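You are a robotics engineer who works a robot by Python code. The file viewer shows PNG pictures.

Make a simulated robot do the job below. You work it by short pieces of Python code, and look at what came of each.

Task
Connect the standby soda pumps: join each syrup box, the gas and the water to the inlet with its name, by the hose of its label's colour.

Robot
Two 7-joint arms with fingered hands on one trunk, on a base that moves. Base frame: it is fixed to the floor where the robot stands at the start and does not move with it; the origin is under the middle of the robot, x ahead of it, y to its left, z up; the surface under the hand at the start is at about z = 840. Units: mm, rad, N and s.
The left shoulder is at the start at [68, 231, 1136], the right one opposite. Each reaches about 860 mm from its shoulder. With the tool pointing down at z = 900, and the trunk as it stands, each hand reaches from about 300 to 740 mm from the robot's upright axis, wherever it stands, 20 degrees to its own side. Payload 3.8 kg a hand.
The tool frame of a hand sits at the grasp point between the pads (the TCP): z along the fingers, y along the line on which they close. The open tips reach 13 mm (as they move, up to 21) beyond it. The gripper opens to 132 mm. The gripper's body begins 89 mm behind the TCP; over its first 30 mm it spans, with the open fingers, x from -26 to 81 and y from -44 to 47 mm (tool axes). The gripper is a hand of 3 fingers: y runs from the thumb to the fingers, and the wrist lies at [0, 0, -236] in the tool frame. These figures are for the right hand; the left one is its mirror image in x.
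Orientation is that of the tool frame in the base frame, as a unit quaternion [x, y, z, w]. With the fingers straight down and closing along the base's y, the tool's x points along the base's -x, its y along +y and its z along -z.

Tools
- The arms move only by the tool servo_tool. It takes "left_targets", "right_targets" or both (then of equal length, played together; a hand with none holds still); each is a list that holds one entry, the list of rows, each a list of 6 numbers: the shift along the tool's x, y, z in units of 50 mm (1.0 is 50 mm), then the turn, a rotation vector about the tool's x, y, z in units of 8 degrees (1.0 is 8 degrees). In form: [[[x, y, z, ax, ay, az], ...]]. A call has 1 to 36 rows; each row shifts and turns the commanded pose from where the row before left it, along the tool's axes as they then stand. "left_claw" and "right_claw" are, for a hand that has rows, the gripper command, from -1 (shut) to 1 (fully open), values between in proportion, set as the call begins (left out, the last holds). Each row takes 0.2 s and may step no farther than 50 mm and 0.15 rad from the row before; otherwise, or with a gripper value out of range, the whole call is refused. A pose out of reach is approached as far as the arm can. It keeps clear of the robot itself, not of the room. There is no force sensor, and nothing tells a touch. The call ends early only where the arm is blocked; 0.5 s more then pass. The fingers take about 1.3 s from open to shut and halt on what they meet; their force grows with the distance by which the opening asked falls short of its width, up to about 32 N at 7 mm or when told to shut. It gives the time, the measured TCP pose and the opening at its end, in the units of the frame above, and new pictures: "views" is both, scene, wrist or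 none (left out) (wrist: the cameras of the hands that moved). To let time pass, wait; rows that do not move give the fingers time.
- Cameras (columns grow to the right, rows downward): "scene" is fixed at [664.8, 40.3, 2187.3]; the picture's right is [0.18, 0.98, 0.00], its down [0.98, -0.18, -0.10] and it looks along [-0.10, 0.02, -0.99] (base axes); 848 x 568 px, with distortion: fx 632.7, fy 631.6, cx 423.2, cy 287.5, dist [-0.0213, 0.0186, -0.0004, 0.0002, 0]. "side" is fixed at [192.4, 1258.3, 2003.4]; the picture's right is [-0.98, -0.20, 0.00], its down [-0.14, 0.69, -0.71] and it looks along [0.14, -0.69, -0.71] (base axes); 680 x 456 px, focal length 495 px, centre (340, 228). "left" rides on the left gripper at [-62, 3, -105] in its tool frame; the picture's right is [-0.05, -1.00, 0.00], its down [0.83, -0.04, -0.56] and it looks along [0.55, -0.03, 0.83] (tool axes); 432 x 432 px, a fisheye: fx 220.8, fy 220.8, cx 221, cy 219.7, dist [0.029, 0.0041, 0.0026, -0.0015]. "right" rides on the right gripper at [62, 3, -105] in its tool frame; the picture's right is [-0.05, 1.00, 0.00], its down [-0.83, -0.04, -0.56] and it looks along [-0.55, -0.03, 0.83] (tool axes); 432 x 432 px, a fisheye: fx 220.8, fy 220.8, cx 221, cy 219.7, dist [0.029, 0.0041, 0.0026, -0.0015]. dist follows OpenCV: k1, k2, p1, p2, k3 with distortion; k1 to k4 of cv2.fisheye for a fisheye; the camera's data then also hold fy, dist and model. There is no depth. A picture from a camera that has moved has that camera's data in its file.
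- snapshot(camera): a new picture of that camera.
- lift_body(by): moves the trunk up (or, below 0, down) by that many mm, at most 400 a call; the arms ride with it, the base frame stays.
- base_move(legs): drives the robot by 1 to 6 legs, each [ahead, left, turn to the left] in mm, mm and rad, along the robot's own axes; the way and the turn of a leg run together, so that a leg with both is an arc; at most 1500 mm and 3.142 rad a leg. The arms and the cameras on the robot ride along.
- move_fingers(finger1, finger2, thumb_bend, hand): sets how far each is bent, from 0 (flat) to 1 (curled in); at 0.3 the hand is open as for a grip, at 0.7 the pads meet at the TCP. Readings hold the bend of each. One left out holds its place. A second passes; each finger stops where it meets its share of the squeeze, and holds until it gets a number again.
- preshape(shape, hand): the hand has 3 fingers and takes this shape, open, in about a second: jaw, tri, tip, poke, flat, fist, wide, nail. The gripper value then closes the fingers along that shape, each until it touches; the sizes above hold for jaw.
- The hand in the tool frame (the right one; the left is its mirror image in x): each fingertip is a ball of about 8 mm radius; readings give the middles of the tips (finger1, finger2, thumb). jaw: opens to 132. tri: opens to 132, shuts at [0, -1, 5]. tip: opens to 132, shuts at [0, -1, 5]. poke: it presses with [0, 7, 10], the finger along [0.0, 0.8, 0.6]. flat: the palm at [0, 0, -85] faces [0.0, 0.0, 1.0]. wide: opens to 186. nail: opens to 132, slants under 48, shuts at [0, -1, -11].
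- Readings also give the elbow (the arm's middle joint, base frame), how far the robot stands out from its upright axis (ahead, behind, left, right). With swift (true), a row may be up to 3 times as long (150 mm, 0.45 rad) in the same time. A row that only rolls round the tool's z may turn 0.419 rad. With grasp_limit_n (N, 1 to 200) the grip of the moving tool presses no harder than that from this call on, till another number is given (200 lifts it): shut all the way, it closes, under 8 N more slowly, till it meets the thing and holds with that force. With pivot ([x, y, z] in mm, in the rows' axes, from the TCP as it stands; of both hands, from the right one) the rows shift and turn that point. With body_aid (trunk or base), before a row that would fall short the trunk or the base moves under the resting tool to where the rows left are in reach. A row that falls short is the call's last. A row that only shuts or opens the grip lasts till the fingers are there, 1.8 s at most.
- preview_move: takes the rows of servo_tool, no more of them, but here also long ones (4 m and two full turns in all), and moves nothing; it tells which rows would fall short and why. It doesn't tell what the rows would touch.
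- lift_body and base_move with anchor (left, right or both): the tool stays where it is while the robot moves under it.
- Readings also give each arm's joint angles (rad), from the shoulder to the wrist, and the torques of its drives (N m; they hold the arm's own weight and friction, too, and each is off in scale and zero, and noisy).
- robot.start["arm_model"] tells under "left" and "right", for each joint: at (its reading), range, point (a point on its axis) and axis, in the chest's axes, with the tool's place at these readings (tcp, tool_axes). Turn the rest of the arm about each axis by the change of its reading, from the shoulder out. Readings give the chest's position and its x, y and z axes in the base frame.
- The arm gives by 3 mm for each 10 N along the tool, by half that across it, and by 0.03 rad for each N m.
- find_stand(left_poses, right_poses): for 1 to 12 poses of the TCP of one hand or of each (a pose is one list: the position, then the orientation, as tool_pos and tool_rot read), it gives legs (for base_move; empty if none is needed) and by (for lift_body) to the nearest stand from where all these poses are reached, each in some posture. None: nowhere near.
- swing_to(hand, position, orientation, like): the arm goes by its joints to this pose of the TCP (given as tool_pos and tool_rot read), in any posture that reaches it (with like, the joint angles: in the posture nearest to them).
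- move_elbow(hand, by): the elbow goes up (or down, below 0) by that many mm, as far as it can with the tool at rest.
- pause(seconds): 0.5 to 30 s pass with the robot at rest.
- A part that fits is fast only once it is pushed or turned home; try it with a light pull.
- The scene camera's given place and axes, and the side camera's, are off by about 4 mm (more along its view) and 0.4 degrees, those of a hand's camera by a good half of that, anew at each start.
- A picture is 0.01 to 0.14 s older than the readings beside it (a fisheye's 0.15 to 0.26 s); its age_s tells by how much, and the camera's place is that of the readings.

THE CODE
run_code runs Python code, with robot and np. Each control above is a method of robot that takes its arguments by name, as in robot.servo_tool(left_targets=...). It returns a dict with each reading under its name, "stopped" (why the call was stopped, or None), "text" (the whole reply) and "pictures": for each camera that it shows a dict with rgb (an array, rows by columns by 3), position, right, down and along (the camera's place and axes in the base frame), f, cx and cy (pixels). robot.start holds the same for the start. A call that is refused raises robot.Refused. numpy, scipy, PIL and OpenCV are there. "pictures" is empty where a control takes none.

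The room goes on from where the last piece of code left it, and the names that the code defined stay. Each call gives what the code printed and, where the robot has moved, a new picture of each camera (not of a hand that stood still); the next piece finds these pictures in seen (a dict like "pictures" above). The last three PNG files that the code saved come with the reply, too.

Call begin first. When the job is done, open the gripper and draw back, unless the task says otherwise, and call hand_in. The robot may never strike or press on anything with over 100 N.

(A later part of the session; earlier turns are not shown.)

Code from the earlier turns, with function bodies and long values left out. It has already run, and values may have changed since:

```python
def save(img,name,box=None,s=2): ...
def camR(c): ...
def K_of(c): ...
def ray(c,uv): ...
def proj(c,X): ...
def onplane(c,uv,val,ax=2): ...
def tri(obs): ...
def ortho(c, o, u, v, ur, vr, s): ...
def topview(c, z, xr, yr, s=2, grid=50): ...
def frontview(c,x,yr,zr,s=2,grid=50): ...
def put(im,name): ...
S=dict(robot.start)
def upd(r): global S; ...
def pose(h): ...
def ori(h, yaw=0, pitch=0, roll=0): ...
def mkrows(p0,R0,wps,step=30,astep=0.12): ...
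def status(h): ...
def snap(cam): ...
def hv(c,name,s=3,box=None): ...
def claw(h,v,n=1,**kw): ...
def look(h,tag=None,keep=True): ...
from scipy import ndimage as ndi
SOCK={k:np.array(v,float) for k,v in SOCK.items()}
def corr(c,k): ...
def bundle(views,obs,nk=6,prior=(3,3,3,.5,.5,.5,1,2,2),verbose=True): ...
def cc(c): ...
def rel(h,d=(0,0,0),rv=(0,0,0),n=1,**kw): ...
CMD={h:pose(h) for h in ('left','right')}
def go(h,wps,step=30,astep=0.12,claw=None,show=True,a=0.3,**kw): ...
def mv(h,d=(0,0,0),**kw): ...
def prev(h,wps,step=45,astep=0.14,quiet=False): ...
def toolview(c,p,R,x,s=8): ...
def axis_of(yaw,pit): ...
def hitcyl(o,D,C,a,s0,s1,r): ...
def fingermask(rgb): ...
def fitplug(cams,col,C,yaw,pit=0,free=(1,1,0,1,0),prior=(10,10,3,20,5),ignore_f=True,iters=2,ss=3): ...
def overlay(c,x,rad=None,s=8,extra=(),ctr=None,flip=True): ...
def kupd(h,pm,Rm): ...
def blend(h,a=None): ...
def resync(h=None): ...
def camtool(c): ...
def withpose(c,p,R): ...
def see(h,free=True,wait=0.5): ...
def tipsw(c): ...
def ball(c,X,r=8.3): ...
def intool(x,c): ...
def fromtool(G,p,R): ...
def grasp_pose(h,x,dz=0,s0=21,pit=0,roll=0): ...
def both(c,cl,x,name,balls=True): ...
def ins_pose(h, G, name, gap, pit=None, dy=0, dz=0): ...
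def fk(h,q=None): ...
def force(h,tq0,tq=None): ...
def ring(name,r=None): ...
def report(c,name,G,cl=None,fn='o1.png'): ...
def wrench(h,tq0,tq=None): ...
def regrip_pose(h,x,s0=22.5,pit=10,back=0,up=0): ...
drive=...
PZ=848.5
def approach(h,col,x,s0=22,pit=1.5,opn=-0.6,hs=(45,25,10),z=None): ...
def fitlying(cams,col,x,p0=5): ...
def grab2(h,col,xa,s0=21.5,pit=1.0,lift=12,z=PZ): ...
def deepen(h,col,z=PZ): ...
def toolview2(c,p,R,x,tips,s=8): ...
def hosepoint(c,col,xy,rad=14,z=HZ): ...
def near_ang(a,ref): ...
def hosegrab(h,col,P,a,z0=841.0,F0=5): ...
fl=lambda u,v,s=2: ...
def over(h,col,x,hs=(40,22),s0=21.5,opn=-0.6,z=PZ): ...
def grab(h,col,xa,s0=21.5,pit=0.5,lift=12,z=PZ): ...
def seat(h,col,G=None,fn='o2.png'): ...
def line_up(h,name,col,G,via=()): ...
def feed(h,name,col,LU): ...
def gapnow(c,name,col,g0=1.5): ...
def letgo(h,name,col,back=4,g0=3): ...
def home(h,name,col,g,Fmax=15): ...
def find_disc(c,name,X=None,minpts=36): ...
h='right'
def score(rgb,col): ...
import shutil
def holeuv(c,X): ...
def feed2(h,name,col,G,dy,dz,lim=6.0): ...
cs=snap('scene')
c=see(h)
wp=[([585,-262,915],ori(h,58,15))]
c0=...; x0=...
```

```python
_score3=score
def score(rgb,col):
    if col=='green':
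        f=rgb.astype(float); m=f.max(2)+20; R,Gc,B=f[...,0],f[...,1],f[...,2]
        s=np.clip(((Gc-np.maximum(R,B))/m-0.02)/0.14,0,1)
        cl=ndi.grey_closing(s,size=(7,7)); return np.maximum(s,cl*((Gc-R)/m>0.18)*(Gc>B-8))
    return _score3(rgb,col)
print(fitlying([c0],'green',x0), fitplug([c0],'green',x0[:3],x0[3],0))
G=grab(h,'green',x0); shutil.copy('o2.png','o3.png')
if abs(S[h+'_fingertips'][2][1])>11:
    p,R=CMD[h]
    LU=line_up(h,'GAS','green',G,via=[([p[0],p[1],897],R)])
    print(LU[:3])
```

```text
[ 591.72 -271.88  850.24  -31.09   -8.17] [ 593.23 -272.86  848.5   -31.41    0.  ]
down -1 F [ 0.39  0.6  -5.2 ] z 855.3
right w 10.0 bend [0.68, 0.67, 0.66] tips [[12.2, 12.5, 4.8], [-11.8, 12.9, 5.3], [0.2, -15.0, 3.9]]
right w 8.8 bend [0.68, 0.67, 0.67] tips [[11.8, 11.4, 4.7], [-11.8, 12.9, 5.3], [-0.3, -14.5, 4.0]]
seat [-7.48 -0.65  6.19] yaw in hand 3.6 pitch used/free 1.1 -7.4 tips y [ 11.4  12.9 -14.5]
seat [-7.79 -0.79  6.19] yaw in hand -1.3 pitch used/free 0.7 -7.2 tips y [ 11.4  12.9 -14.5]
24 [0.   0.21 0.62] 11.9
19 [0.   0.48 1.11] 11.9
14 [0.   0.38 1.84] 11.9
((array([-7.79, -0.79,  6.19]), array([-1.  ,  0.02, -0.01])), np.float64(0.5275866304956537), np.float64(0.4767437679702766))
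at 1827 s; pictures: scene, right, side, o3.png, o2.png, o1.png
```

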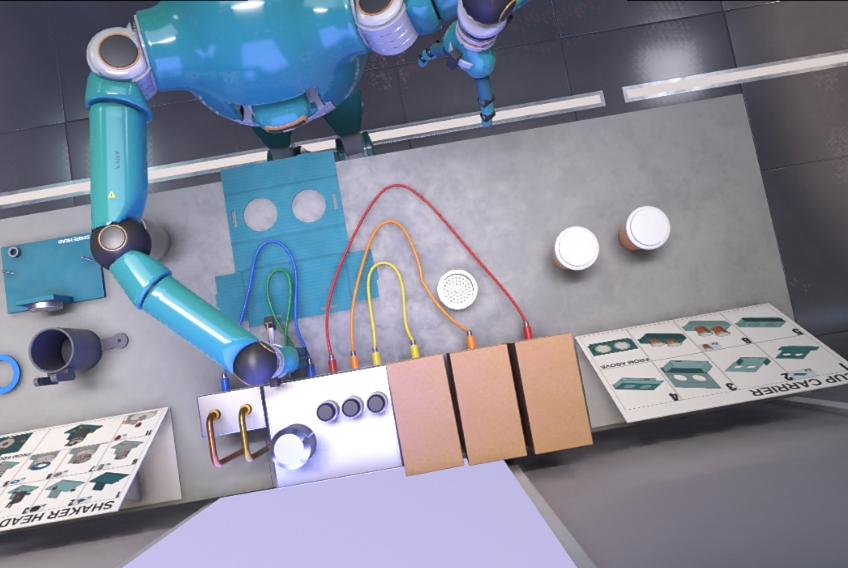

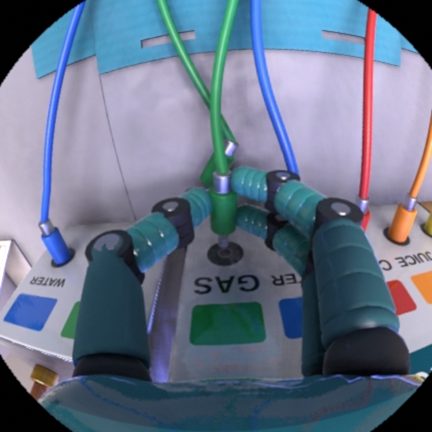

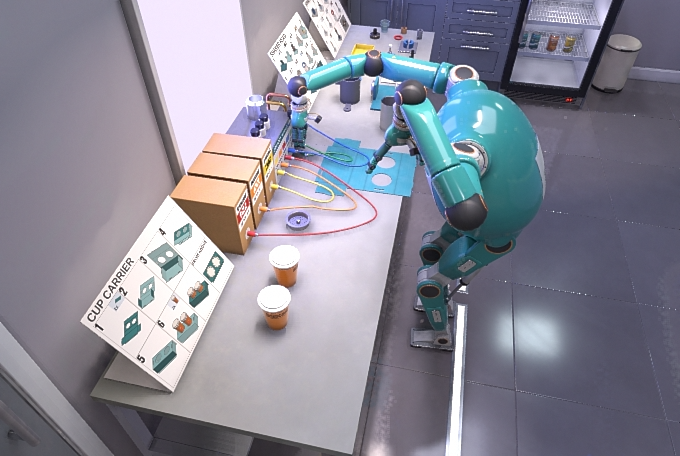

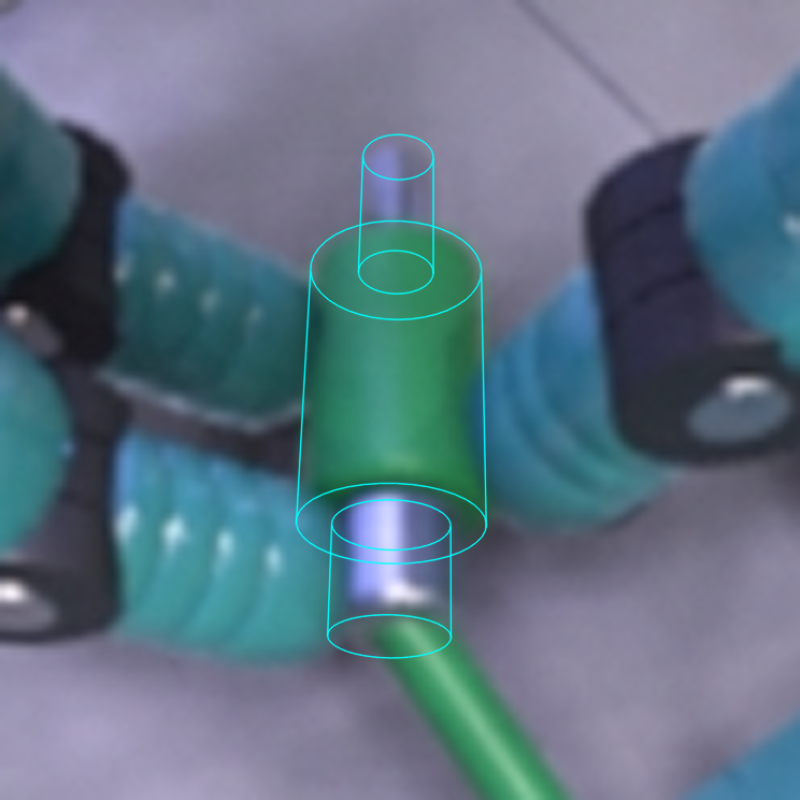

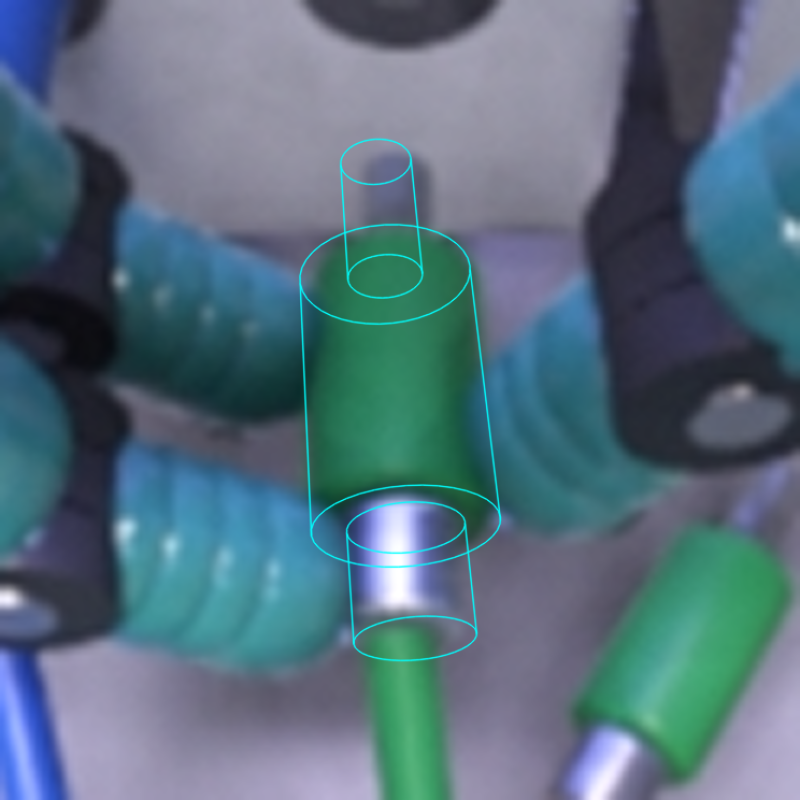

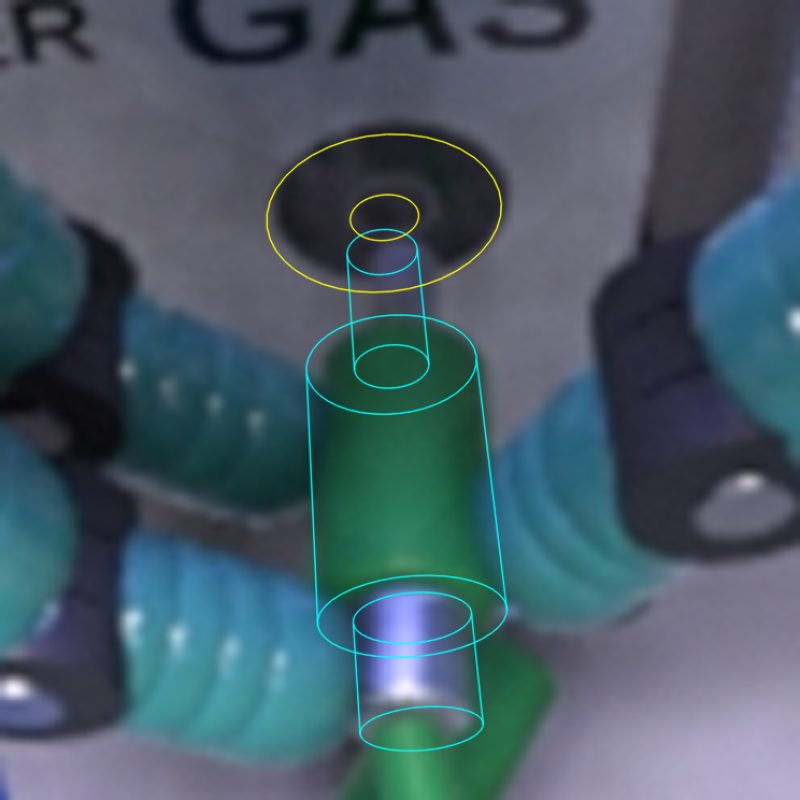

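```python
t=np.tan(np.radians(3.6))
G=(np.array([-7.5,-0.65,6.2]),np.array([-1,-t,-0.01])/np.hypot(1,t))
go(h,[ins_pose(h,G,'GAS',10,pit=0,dy=0,dz=0.4)],step=3,astep=0.04,show=False); c=see(h); o=find_disc(c,'GAS',minpts=22); print(o and o[1]-SOCK['GAS'])
go(h,[ins_pose(h,G,'GAS',5,pit=0,dy=0,dz=0.4)],step=3,show=False); c=see(h); report(c,'GAS',G)
```

```text
[0.   0.33 0.96]
at 1830 s; pictures: scene, right, side, o1.png
```

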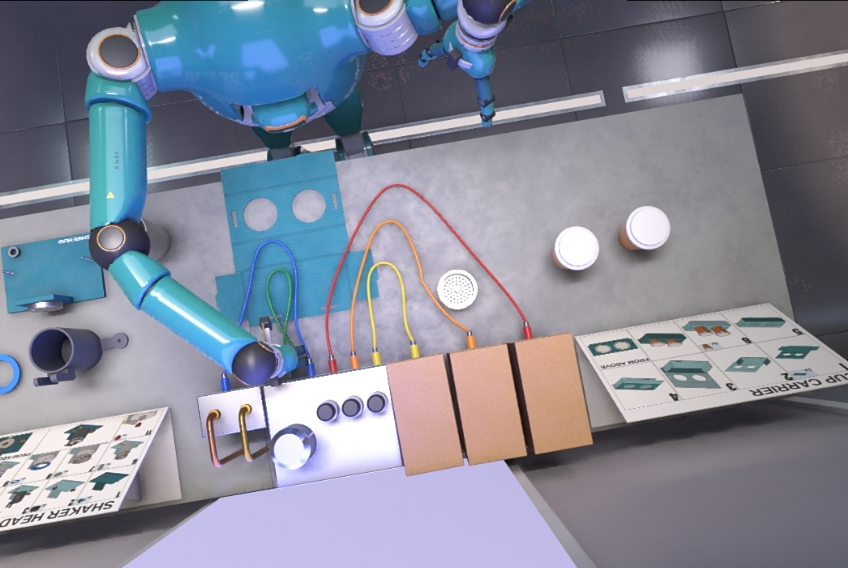

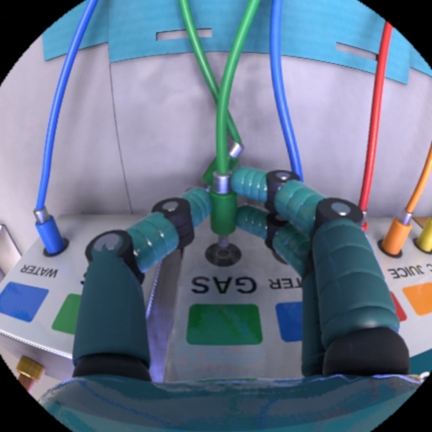

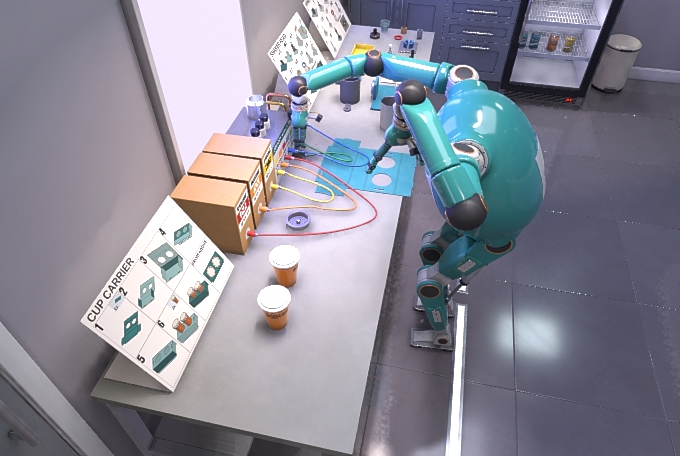

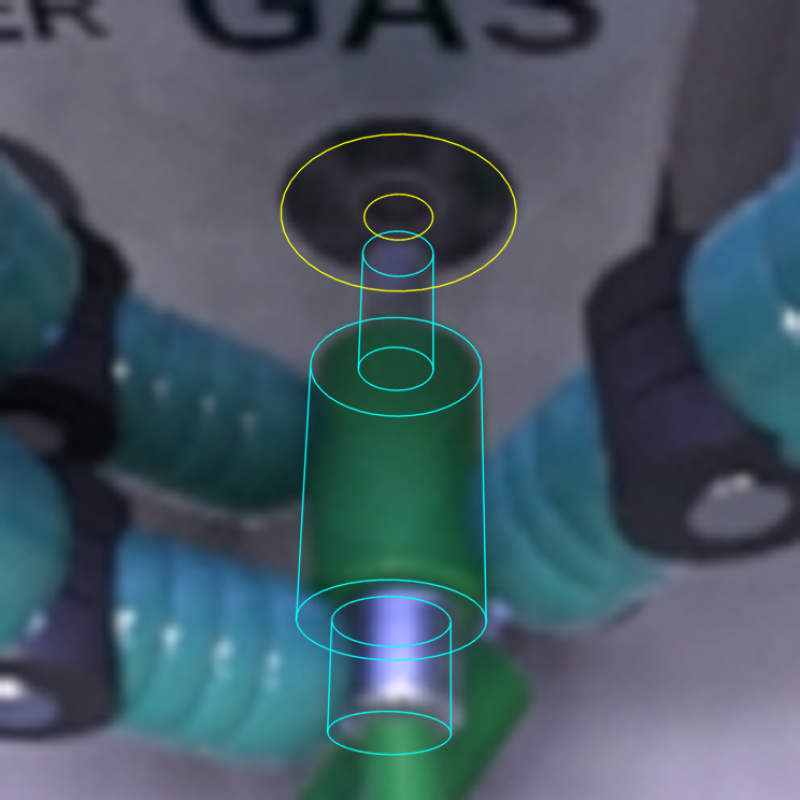

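```python
r=feed2(h,'GAS','green',G,0.1,0.3)
print(r)
```

```text
1 F [0.15 0.25 0.29] dev [-2.04 -0.19  0.13]
-2 F [0.28 0.01 0.09] dev [-1.39 -0.27 -0.08]
-4 F [0.5  0.43 0.7 ] dev [-0.83  0.31  0.  ]
-6 F [ 2.9  -0.31 -0.11] dev [-2.22  0.03  0.26]
-8 F [ 4.79 -0.94  0.76] dev [-2.15 -0.4   0.79]
-10 F [ 3.24 -0.07  0.37] dev [-2.18  0.91 -0.3 ]
-12 F [ 5.85 -0.39  0.2 ] dev [-2.83  0.67  0.65]
-14 F [ 8.34 -0.64  0.49] dev [-3.74  0.15  0.19]
-16 F [12.18 -2.07 -0.26] dev [-4.64  0.6   0.18]
(-16, 5, array([12.18, -2.07, -0.26]))
at 1842 s; pictures: scene, right, side, o1.png, o2.png
```

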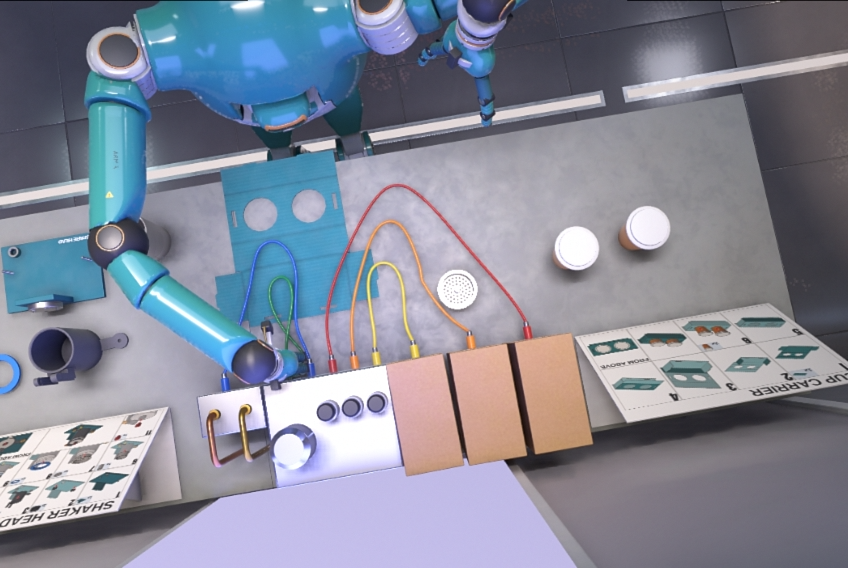

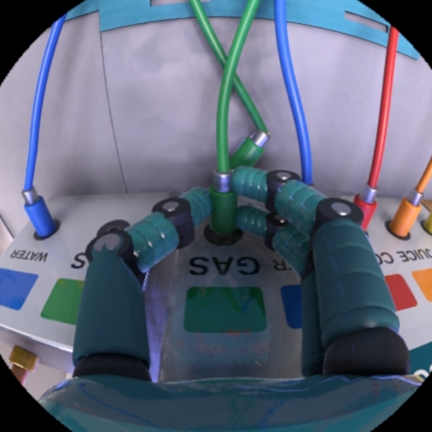

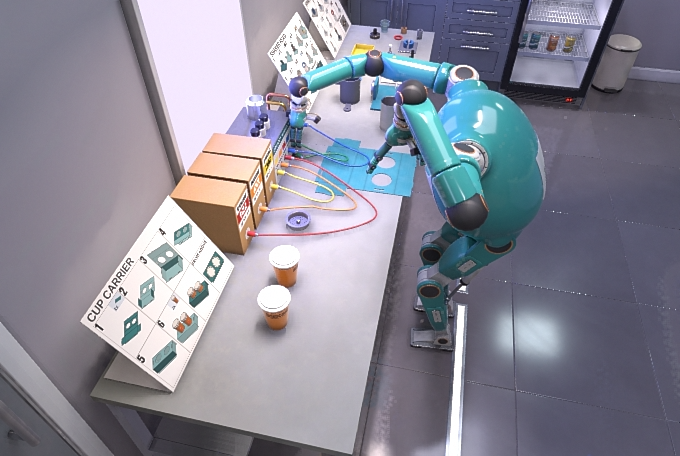

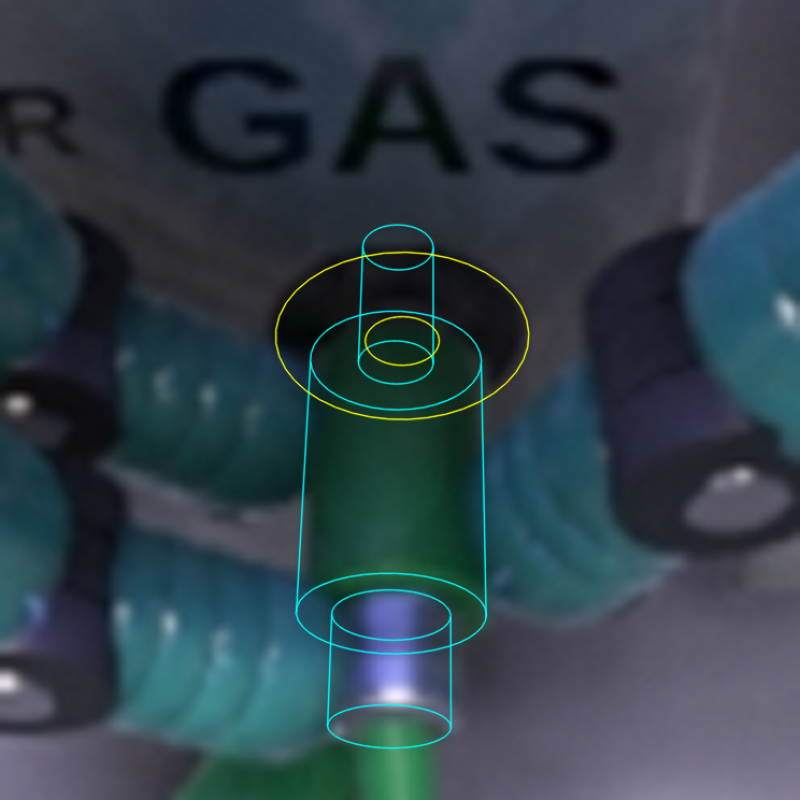

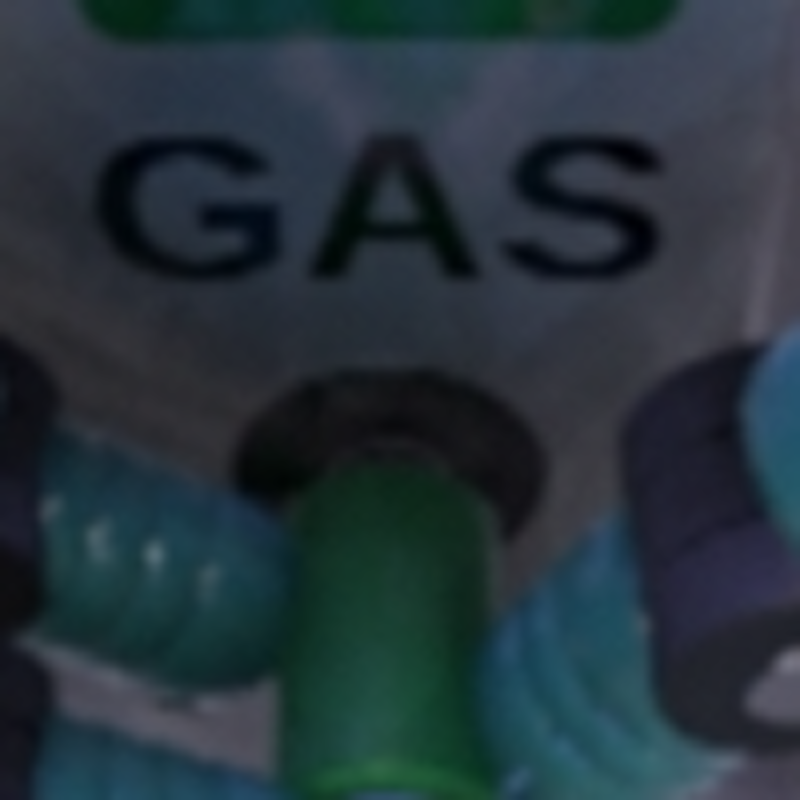

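```python
g=letgo(h,'GAS','green',g0=5)
```

```text
right w 22.4 bend [0.63, 0.62, 0.63] tips [[10.9, 20.2, 5.3], [-12.2, 20.9, 6.2], [-0.4, -22.0, 4.7]]
gap (4.4, True) [ 657.61 -243.84  891.87    0.53    0.  ] [0.   0.19 0.87]
at 1847 s; pictures: scene, right, side, o1.png
```

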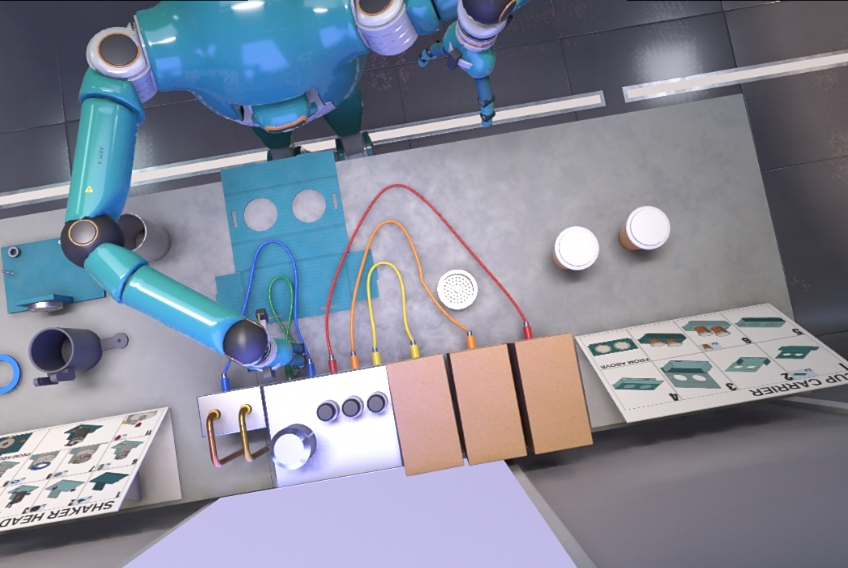

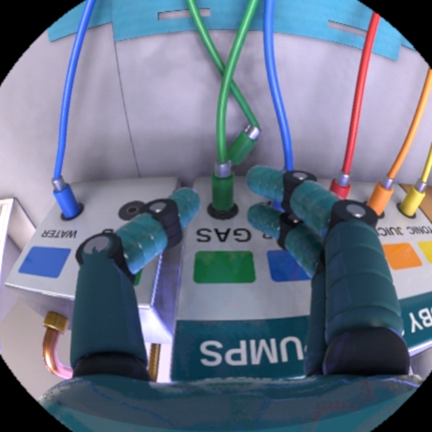

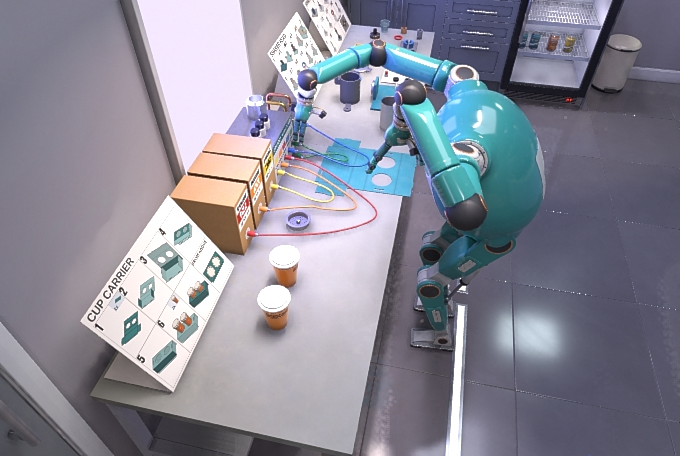

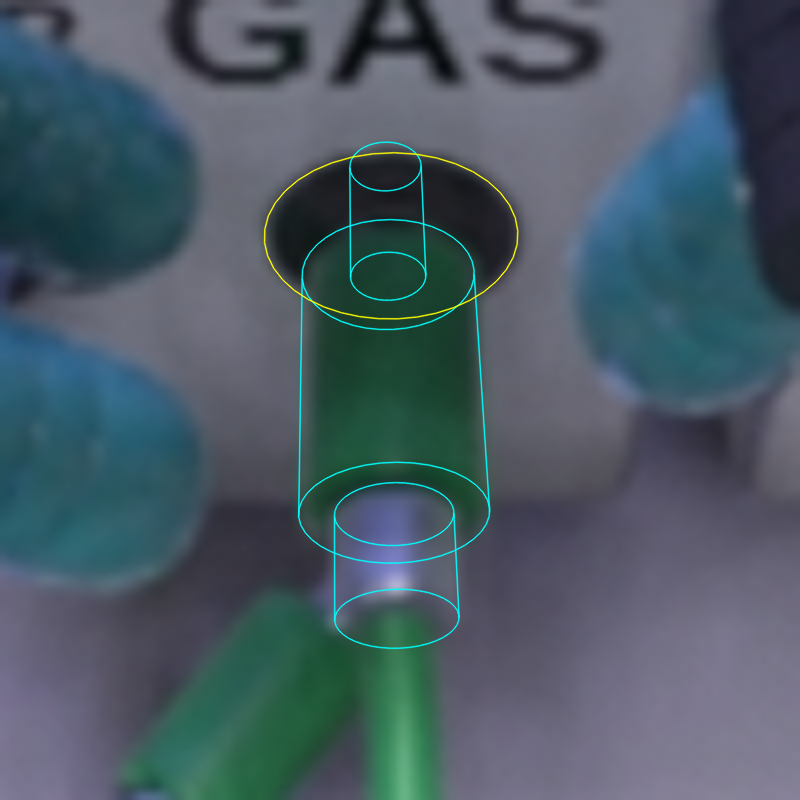

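```python
g=home(h,'GAS','green',g,Fmax=16); shutil.copy('o1.png','o3.png')
p,R=CMD[h]
go(h,[(p+[-25,0,15],R),([560,-275,945],ori(h,20,0))],step=15)
c=see(h); cs=snap('scene')
put(topview(c,845,(420,690),(-400,-150),s=4,grid=10),'o1.png')
```

```text
right w 8.7 bend [0.67, 0.66, 0.67] tips [[12.1, 13.2, 5.6], [-12.9, 13.8, 5.7], [-0.8, -13.8, 4.0]]
right w 7.7 bend [0.68, 0.67, 0.68] tips [[11.6, 12.2, 4.8], [-11.6, 13.3, 5.5], [0.1, -12.6, 3.9]]
closed [-0.04  1.01 -0.29] (5.4, True)
2 [ 4.52  0.05 -0.62] [ 0.38  0.53 -0.67] (5.7, True) -8.0
4 [ 6.82 -0.08  0.18] [ 0.93  0.88 -0.86] (5.3, True) -7.8
6 [11.59 -0.54  0.25] [ 0.77 -0.11  0.12] (5.2, True) -8.1
8 [ 9.53 -0.48  0.68] [ 3.9  -0.01 -0.16] (0.9, False) -9.0
10 [10.47 -0.34 -0.58] [ 5.3  -0.84  0.14] (-1.4, False) -9.9
12 [15.75 -1.06  1.03] [5.38 0.09 0.31] (-1.0, False) -9.4
14 [18.42  0.51 -0.2 ] [ 4.98 -0.87 -0.53] (-0.1, False) -9.1
pull 3.5 [-4.01  2.05  0.1 ] [ 4.44 -0.43  0.68] (-1.4, False)
again [17.19  0.64  0.9 ] (0.2, False)
right w 26.0 bend [0.62, 0.62, 0.62] tips [[12.5, 20.5, 4.6], [-12.4, 19.5, 5.0], [0.6, -21.9, 4.2]]
gap (-1.3, False) [ 663.31 -244.02  891.     -0.91    0.  ] [0. 0. 0.]
right pos [ 559.3 -275.4  943.4] yaw/roll/pitch [20.04  0.09  0.13] w 26.0 q [ 2.01  0.93 -1.42  1.5   1.77 -1.53 -0.92] elbow [376.9, -509.7, 1186.1] t 1871.8
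at 1872 s; pictures: scene, right, side, o3.png, o1.png
```

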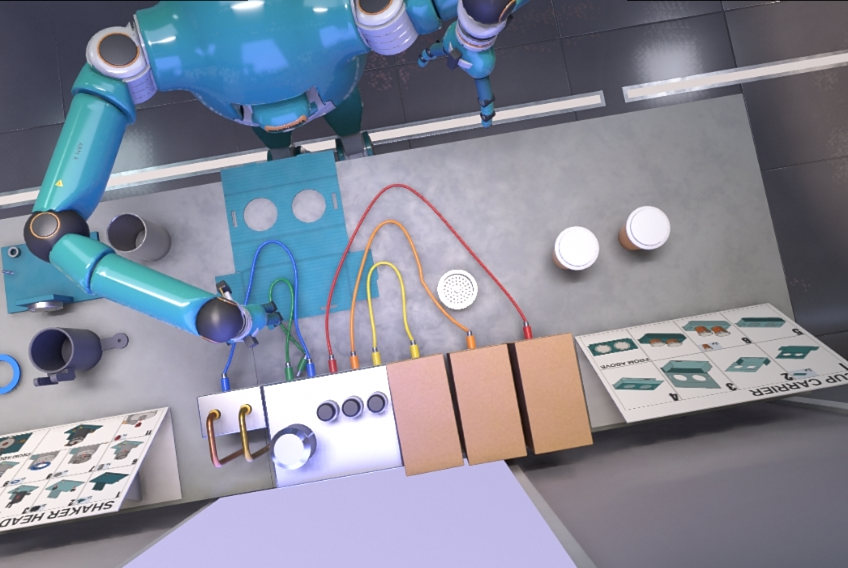

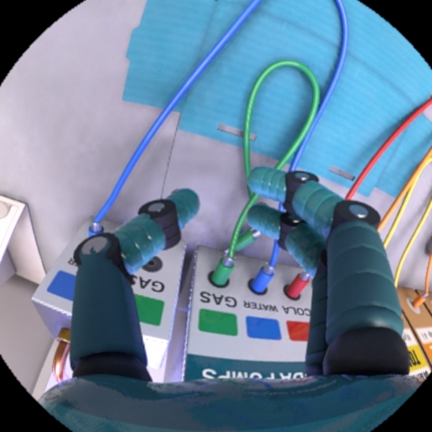

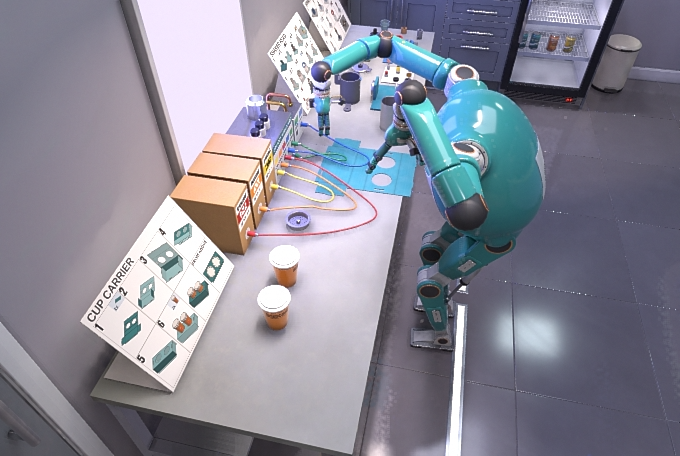

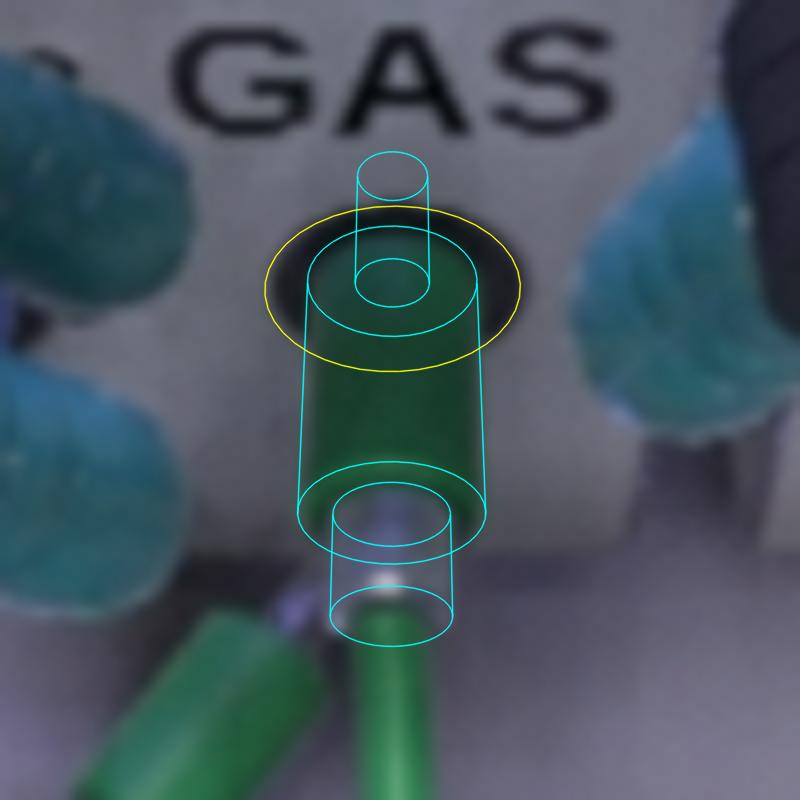

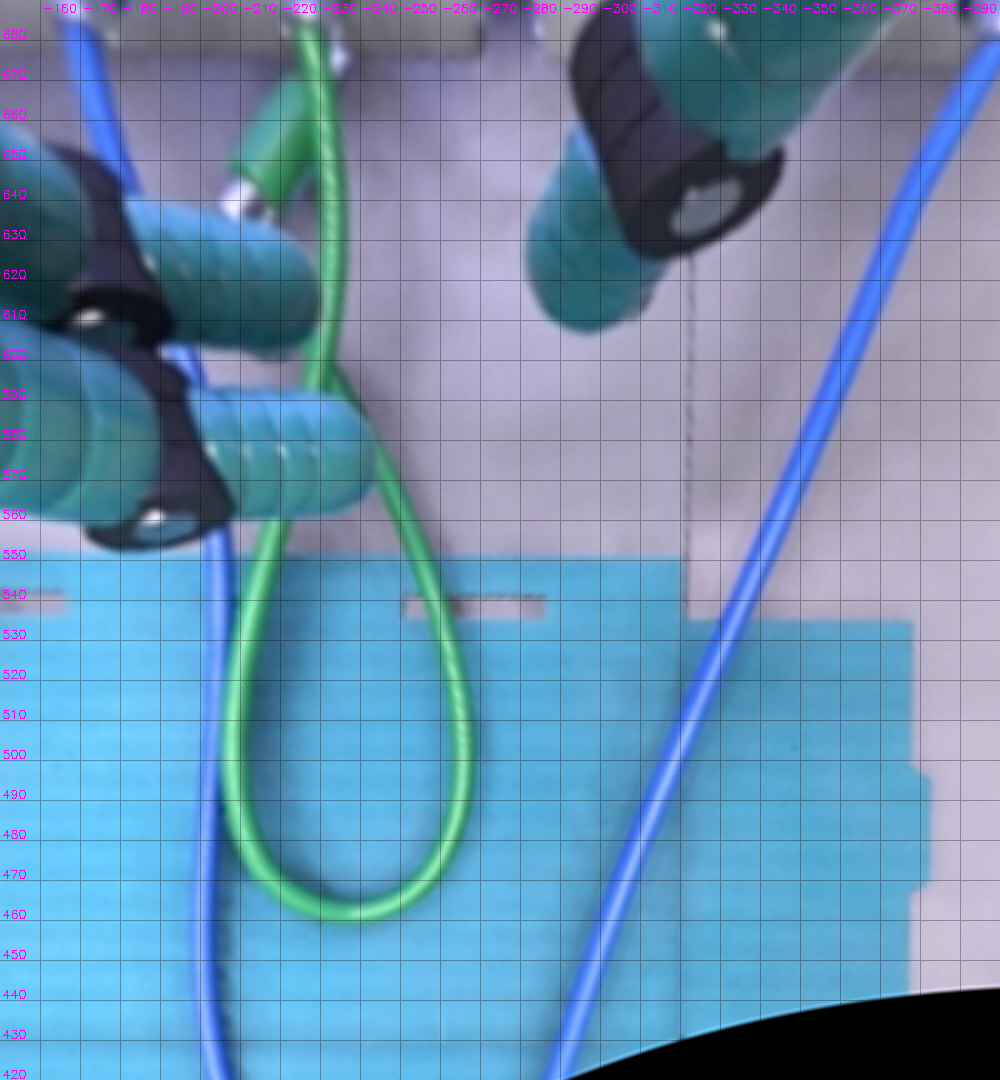

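```python
upd(robot.preshape(shape='nail',hand=h)); claw(h,-0.7,n=4)
go(h,[([508,-265,905],ori(h,3,0))],step=15,show=False)
P,a=hosegrab(h,'green',[508,-265],3,z0=843.5)
claw(h,-1,n=2,grasp_limit_n=8); status(h)
cs=snap('scene'); put(topview(cs,850,(350,700),(-450,-150),s=3,grid=50),'o1.png')
```

```text
right w 19.6 bend [0.7, 0.7, 0.53] tips [[12.7, 18.2, -11.2], [-12.2, 18.6, -10.7], [-0.5, -19.3, -11.4]]
hose [ 508.07 -266.35  846.5 ] 2.8531922140291783
0 F [ 0.2  -0.06 -0.98] z 843.1
-2 F [ 0.02 -0.26 -0.36] z 843.0
-3.5 F [-0.63  0.05 -3.2 ] z 840.6
right w 0.1 bend [0.76, 0.75, 0.88] tips [[11.3, 5.4, -9.6], [-12.3, 5.8, -10.3], [-0.9, -13.6, -11.7]]
w 0.1 [[ 11.3   5.4  -9.6]
 [-12.1   6.2  -9.4]
 [  0.6 -11.3 -12. ]]
right w 0.1 bend [0.75, 0.75, 0.88] tips [[12.6, 6.3, -10.2], [-12.0, 5.4, -10.1], [-0.7, -11.2, -11.0]]
right pos [ 508.  -266.3  861.9] yaw/roll/pitch [ 2.64  0.   -0.  ] w 0.1 q [ 1.92  0.96 -1.5   1.75  1.66 -1.37 -0.43] elbow [371.2, -524.7, 1156.8] t 1888.8
at 1889 s; pictures: scene, right, side, o2.png, o1.png
```

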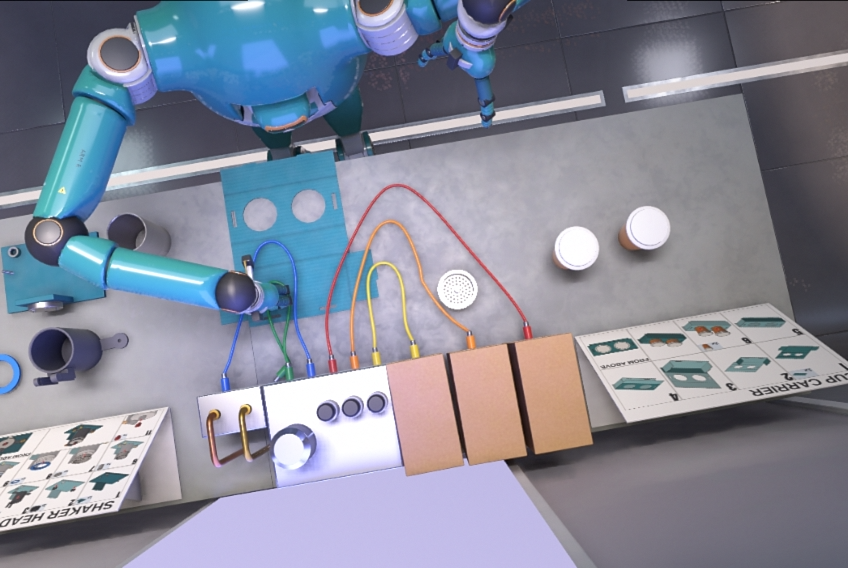

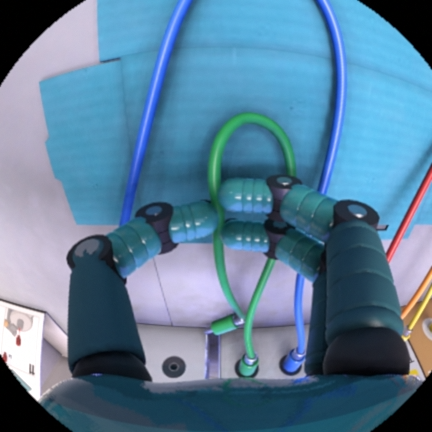

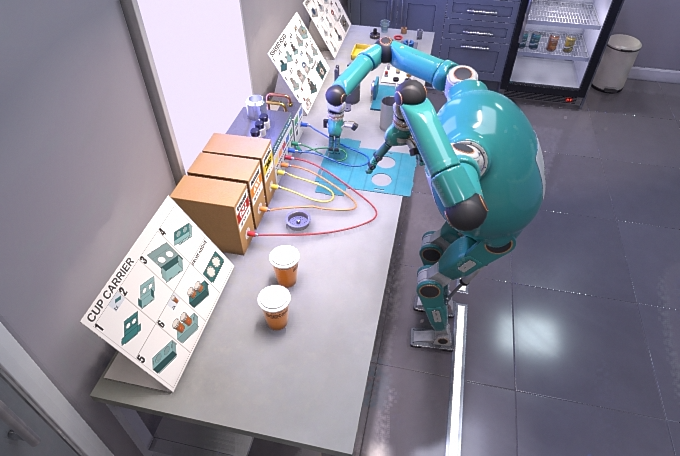

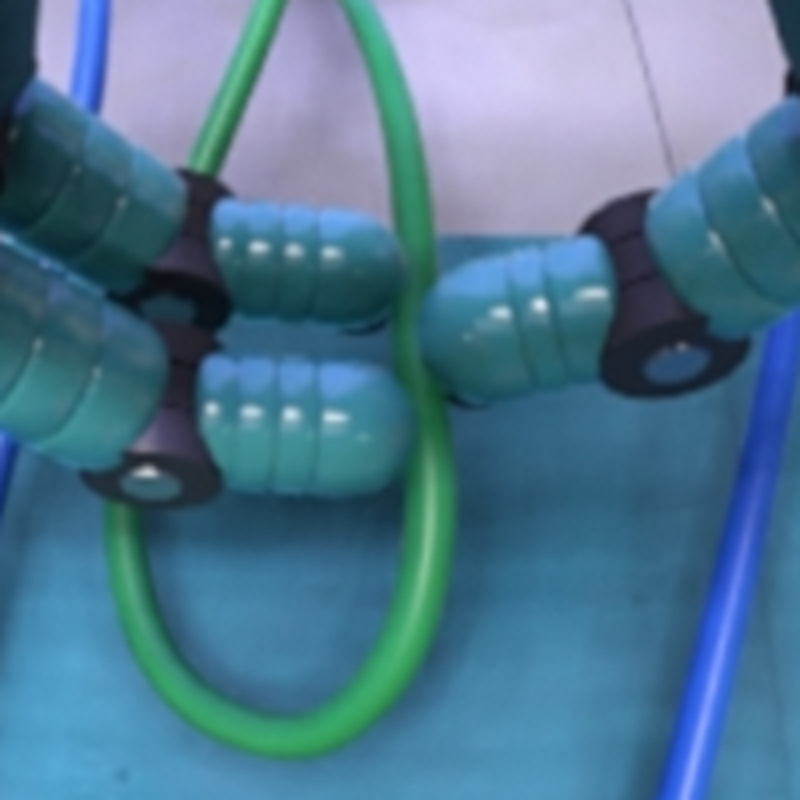

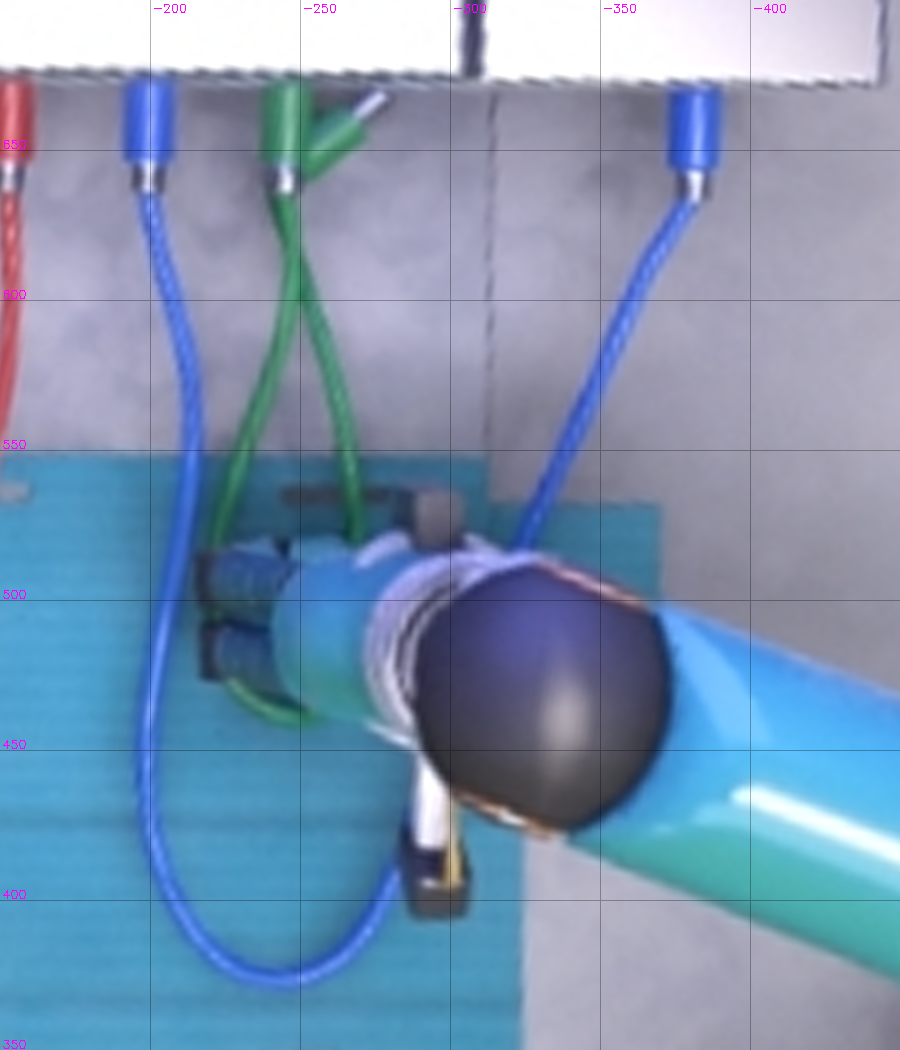

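```python
go(h,[([495,-268,875],ori(h,-28,0)),([505,-278,930],ori(h,-28,0)),([530,-280,1000],ori(h,-25,0))],step=4,astep=0.04)
c=see(h,wait=2); cs=snap('scene'); cl=snap('left'); print(c['tips'])
put(topview(cs,860,(350,700),(-450,-150),s=3,grid=50),'o1.png')
save(cl['rgb'],'o2.png',box=(180,240,320,360),s=7)
```

```text
right pos [ 529.8 -281.1 1001.3] yaw/roll/pitch [-24.96  -0.06   0.25] w 0.1 q [ 2.12  1.01 -1.42  1.6   1.86 -1.6  -0.09] elbow [356.8, -522.5, 1222.2] t 1899.3
[[ 12.3   5.2 -10.3]
 [-11.6   5.1 -10.1]
 [ -0.7 -11.2 -11. ]]
at 1902 s; pictures: scene, right, side, o1.png, o2.png
```

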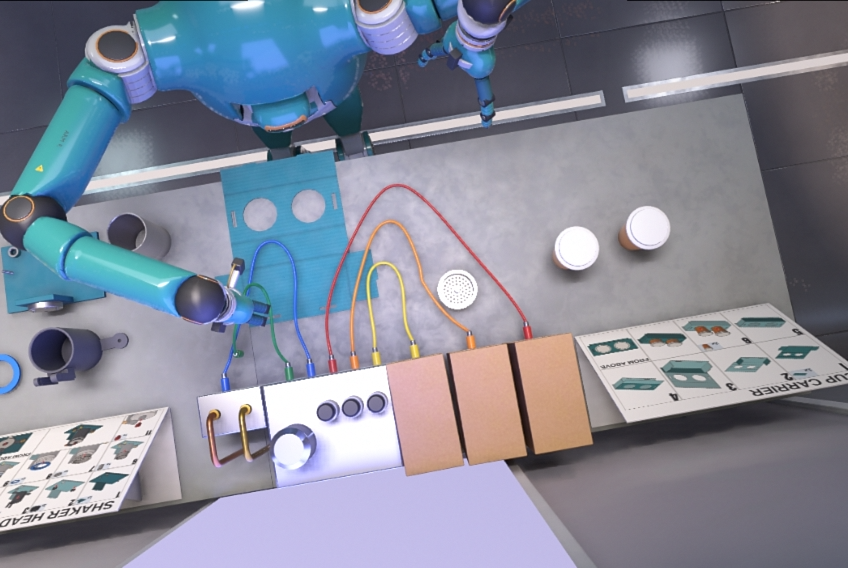

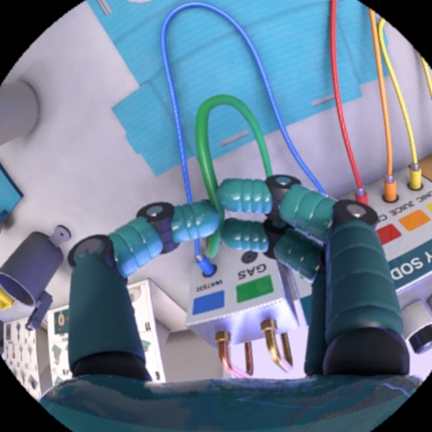

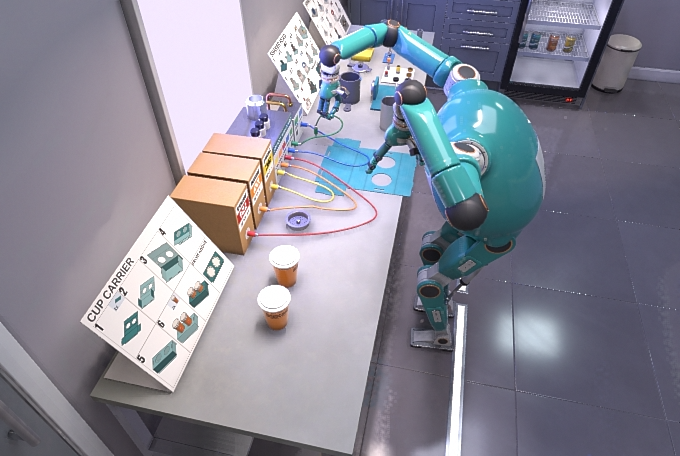

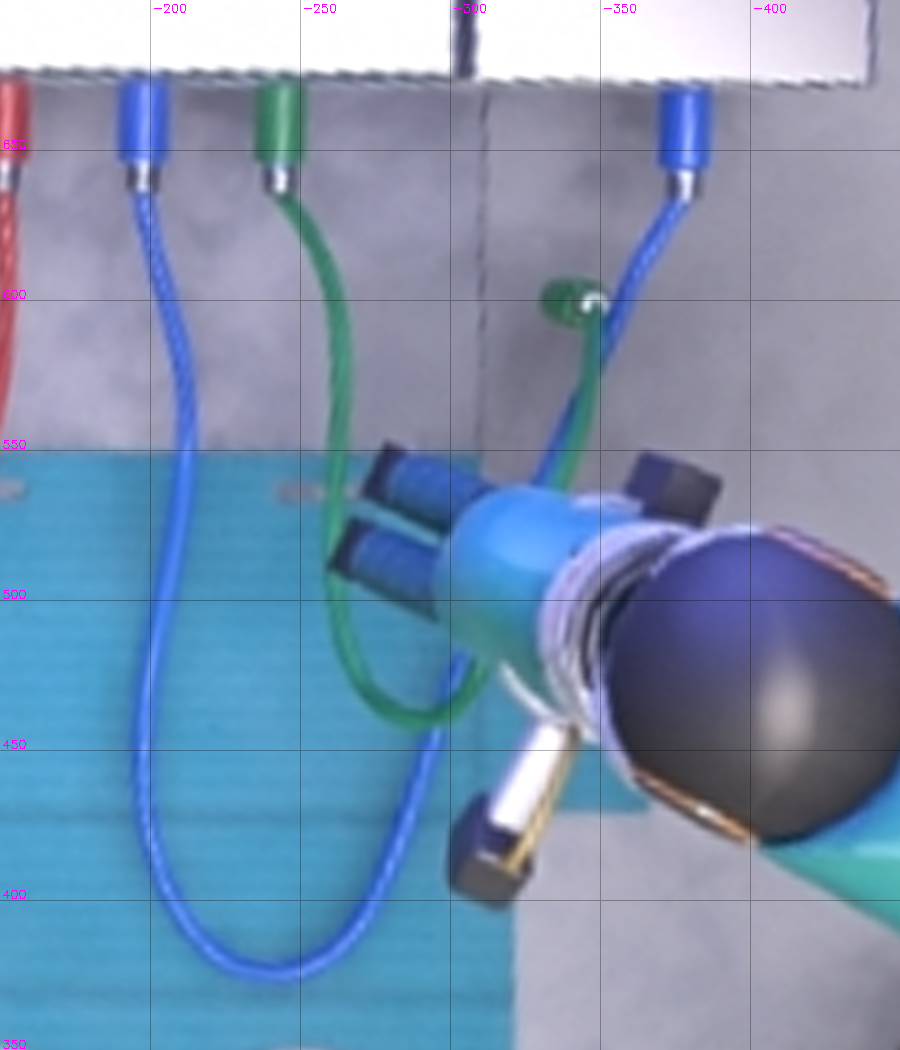

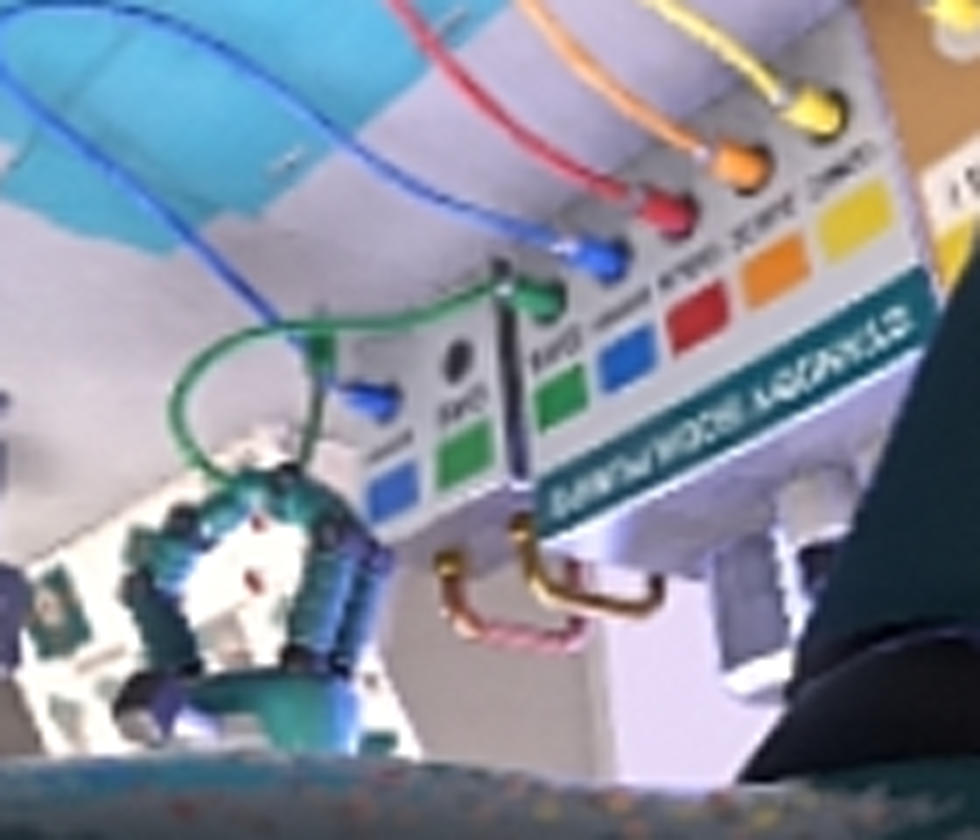

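```python
go(h,[([572,-272,1006],ori(h,-14,0))],step=4,astep=0.04,show=False)
c=see(h,wait=3); cs=snap('scene')
put(topview(cs,870,(450,700),(-450,-150),s=3,grid=50),'o2.png')
go(h,[([571,-272,990],ori(h,-14,0)),([556,-270,977],ori(h,-15,0)),([528,-264,945],ori(h,-20,0)),([505,-256,905],ori(h,-26,0))],step=3,astep=0.04)
c=see(h); cs=snap('scene')
put(topview(cs,850,(350,700),(-450,-150),s=3,grid=50),'o1.png')
```

```text
right pos [ 503.8 -256.6  905.7] yaw/roll/pitch [-25.77  -0.05  -0.22] w 0.1 q [ 2.01  0.96 -1.51  1.74  1.75 -1.41  0.07] elbow [369.4, -517.4, 1186.3] t 1917.4
at 1918 s; pictures: scene, right, side, o2.png, o1.png
```

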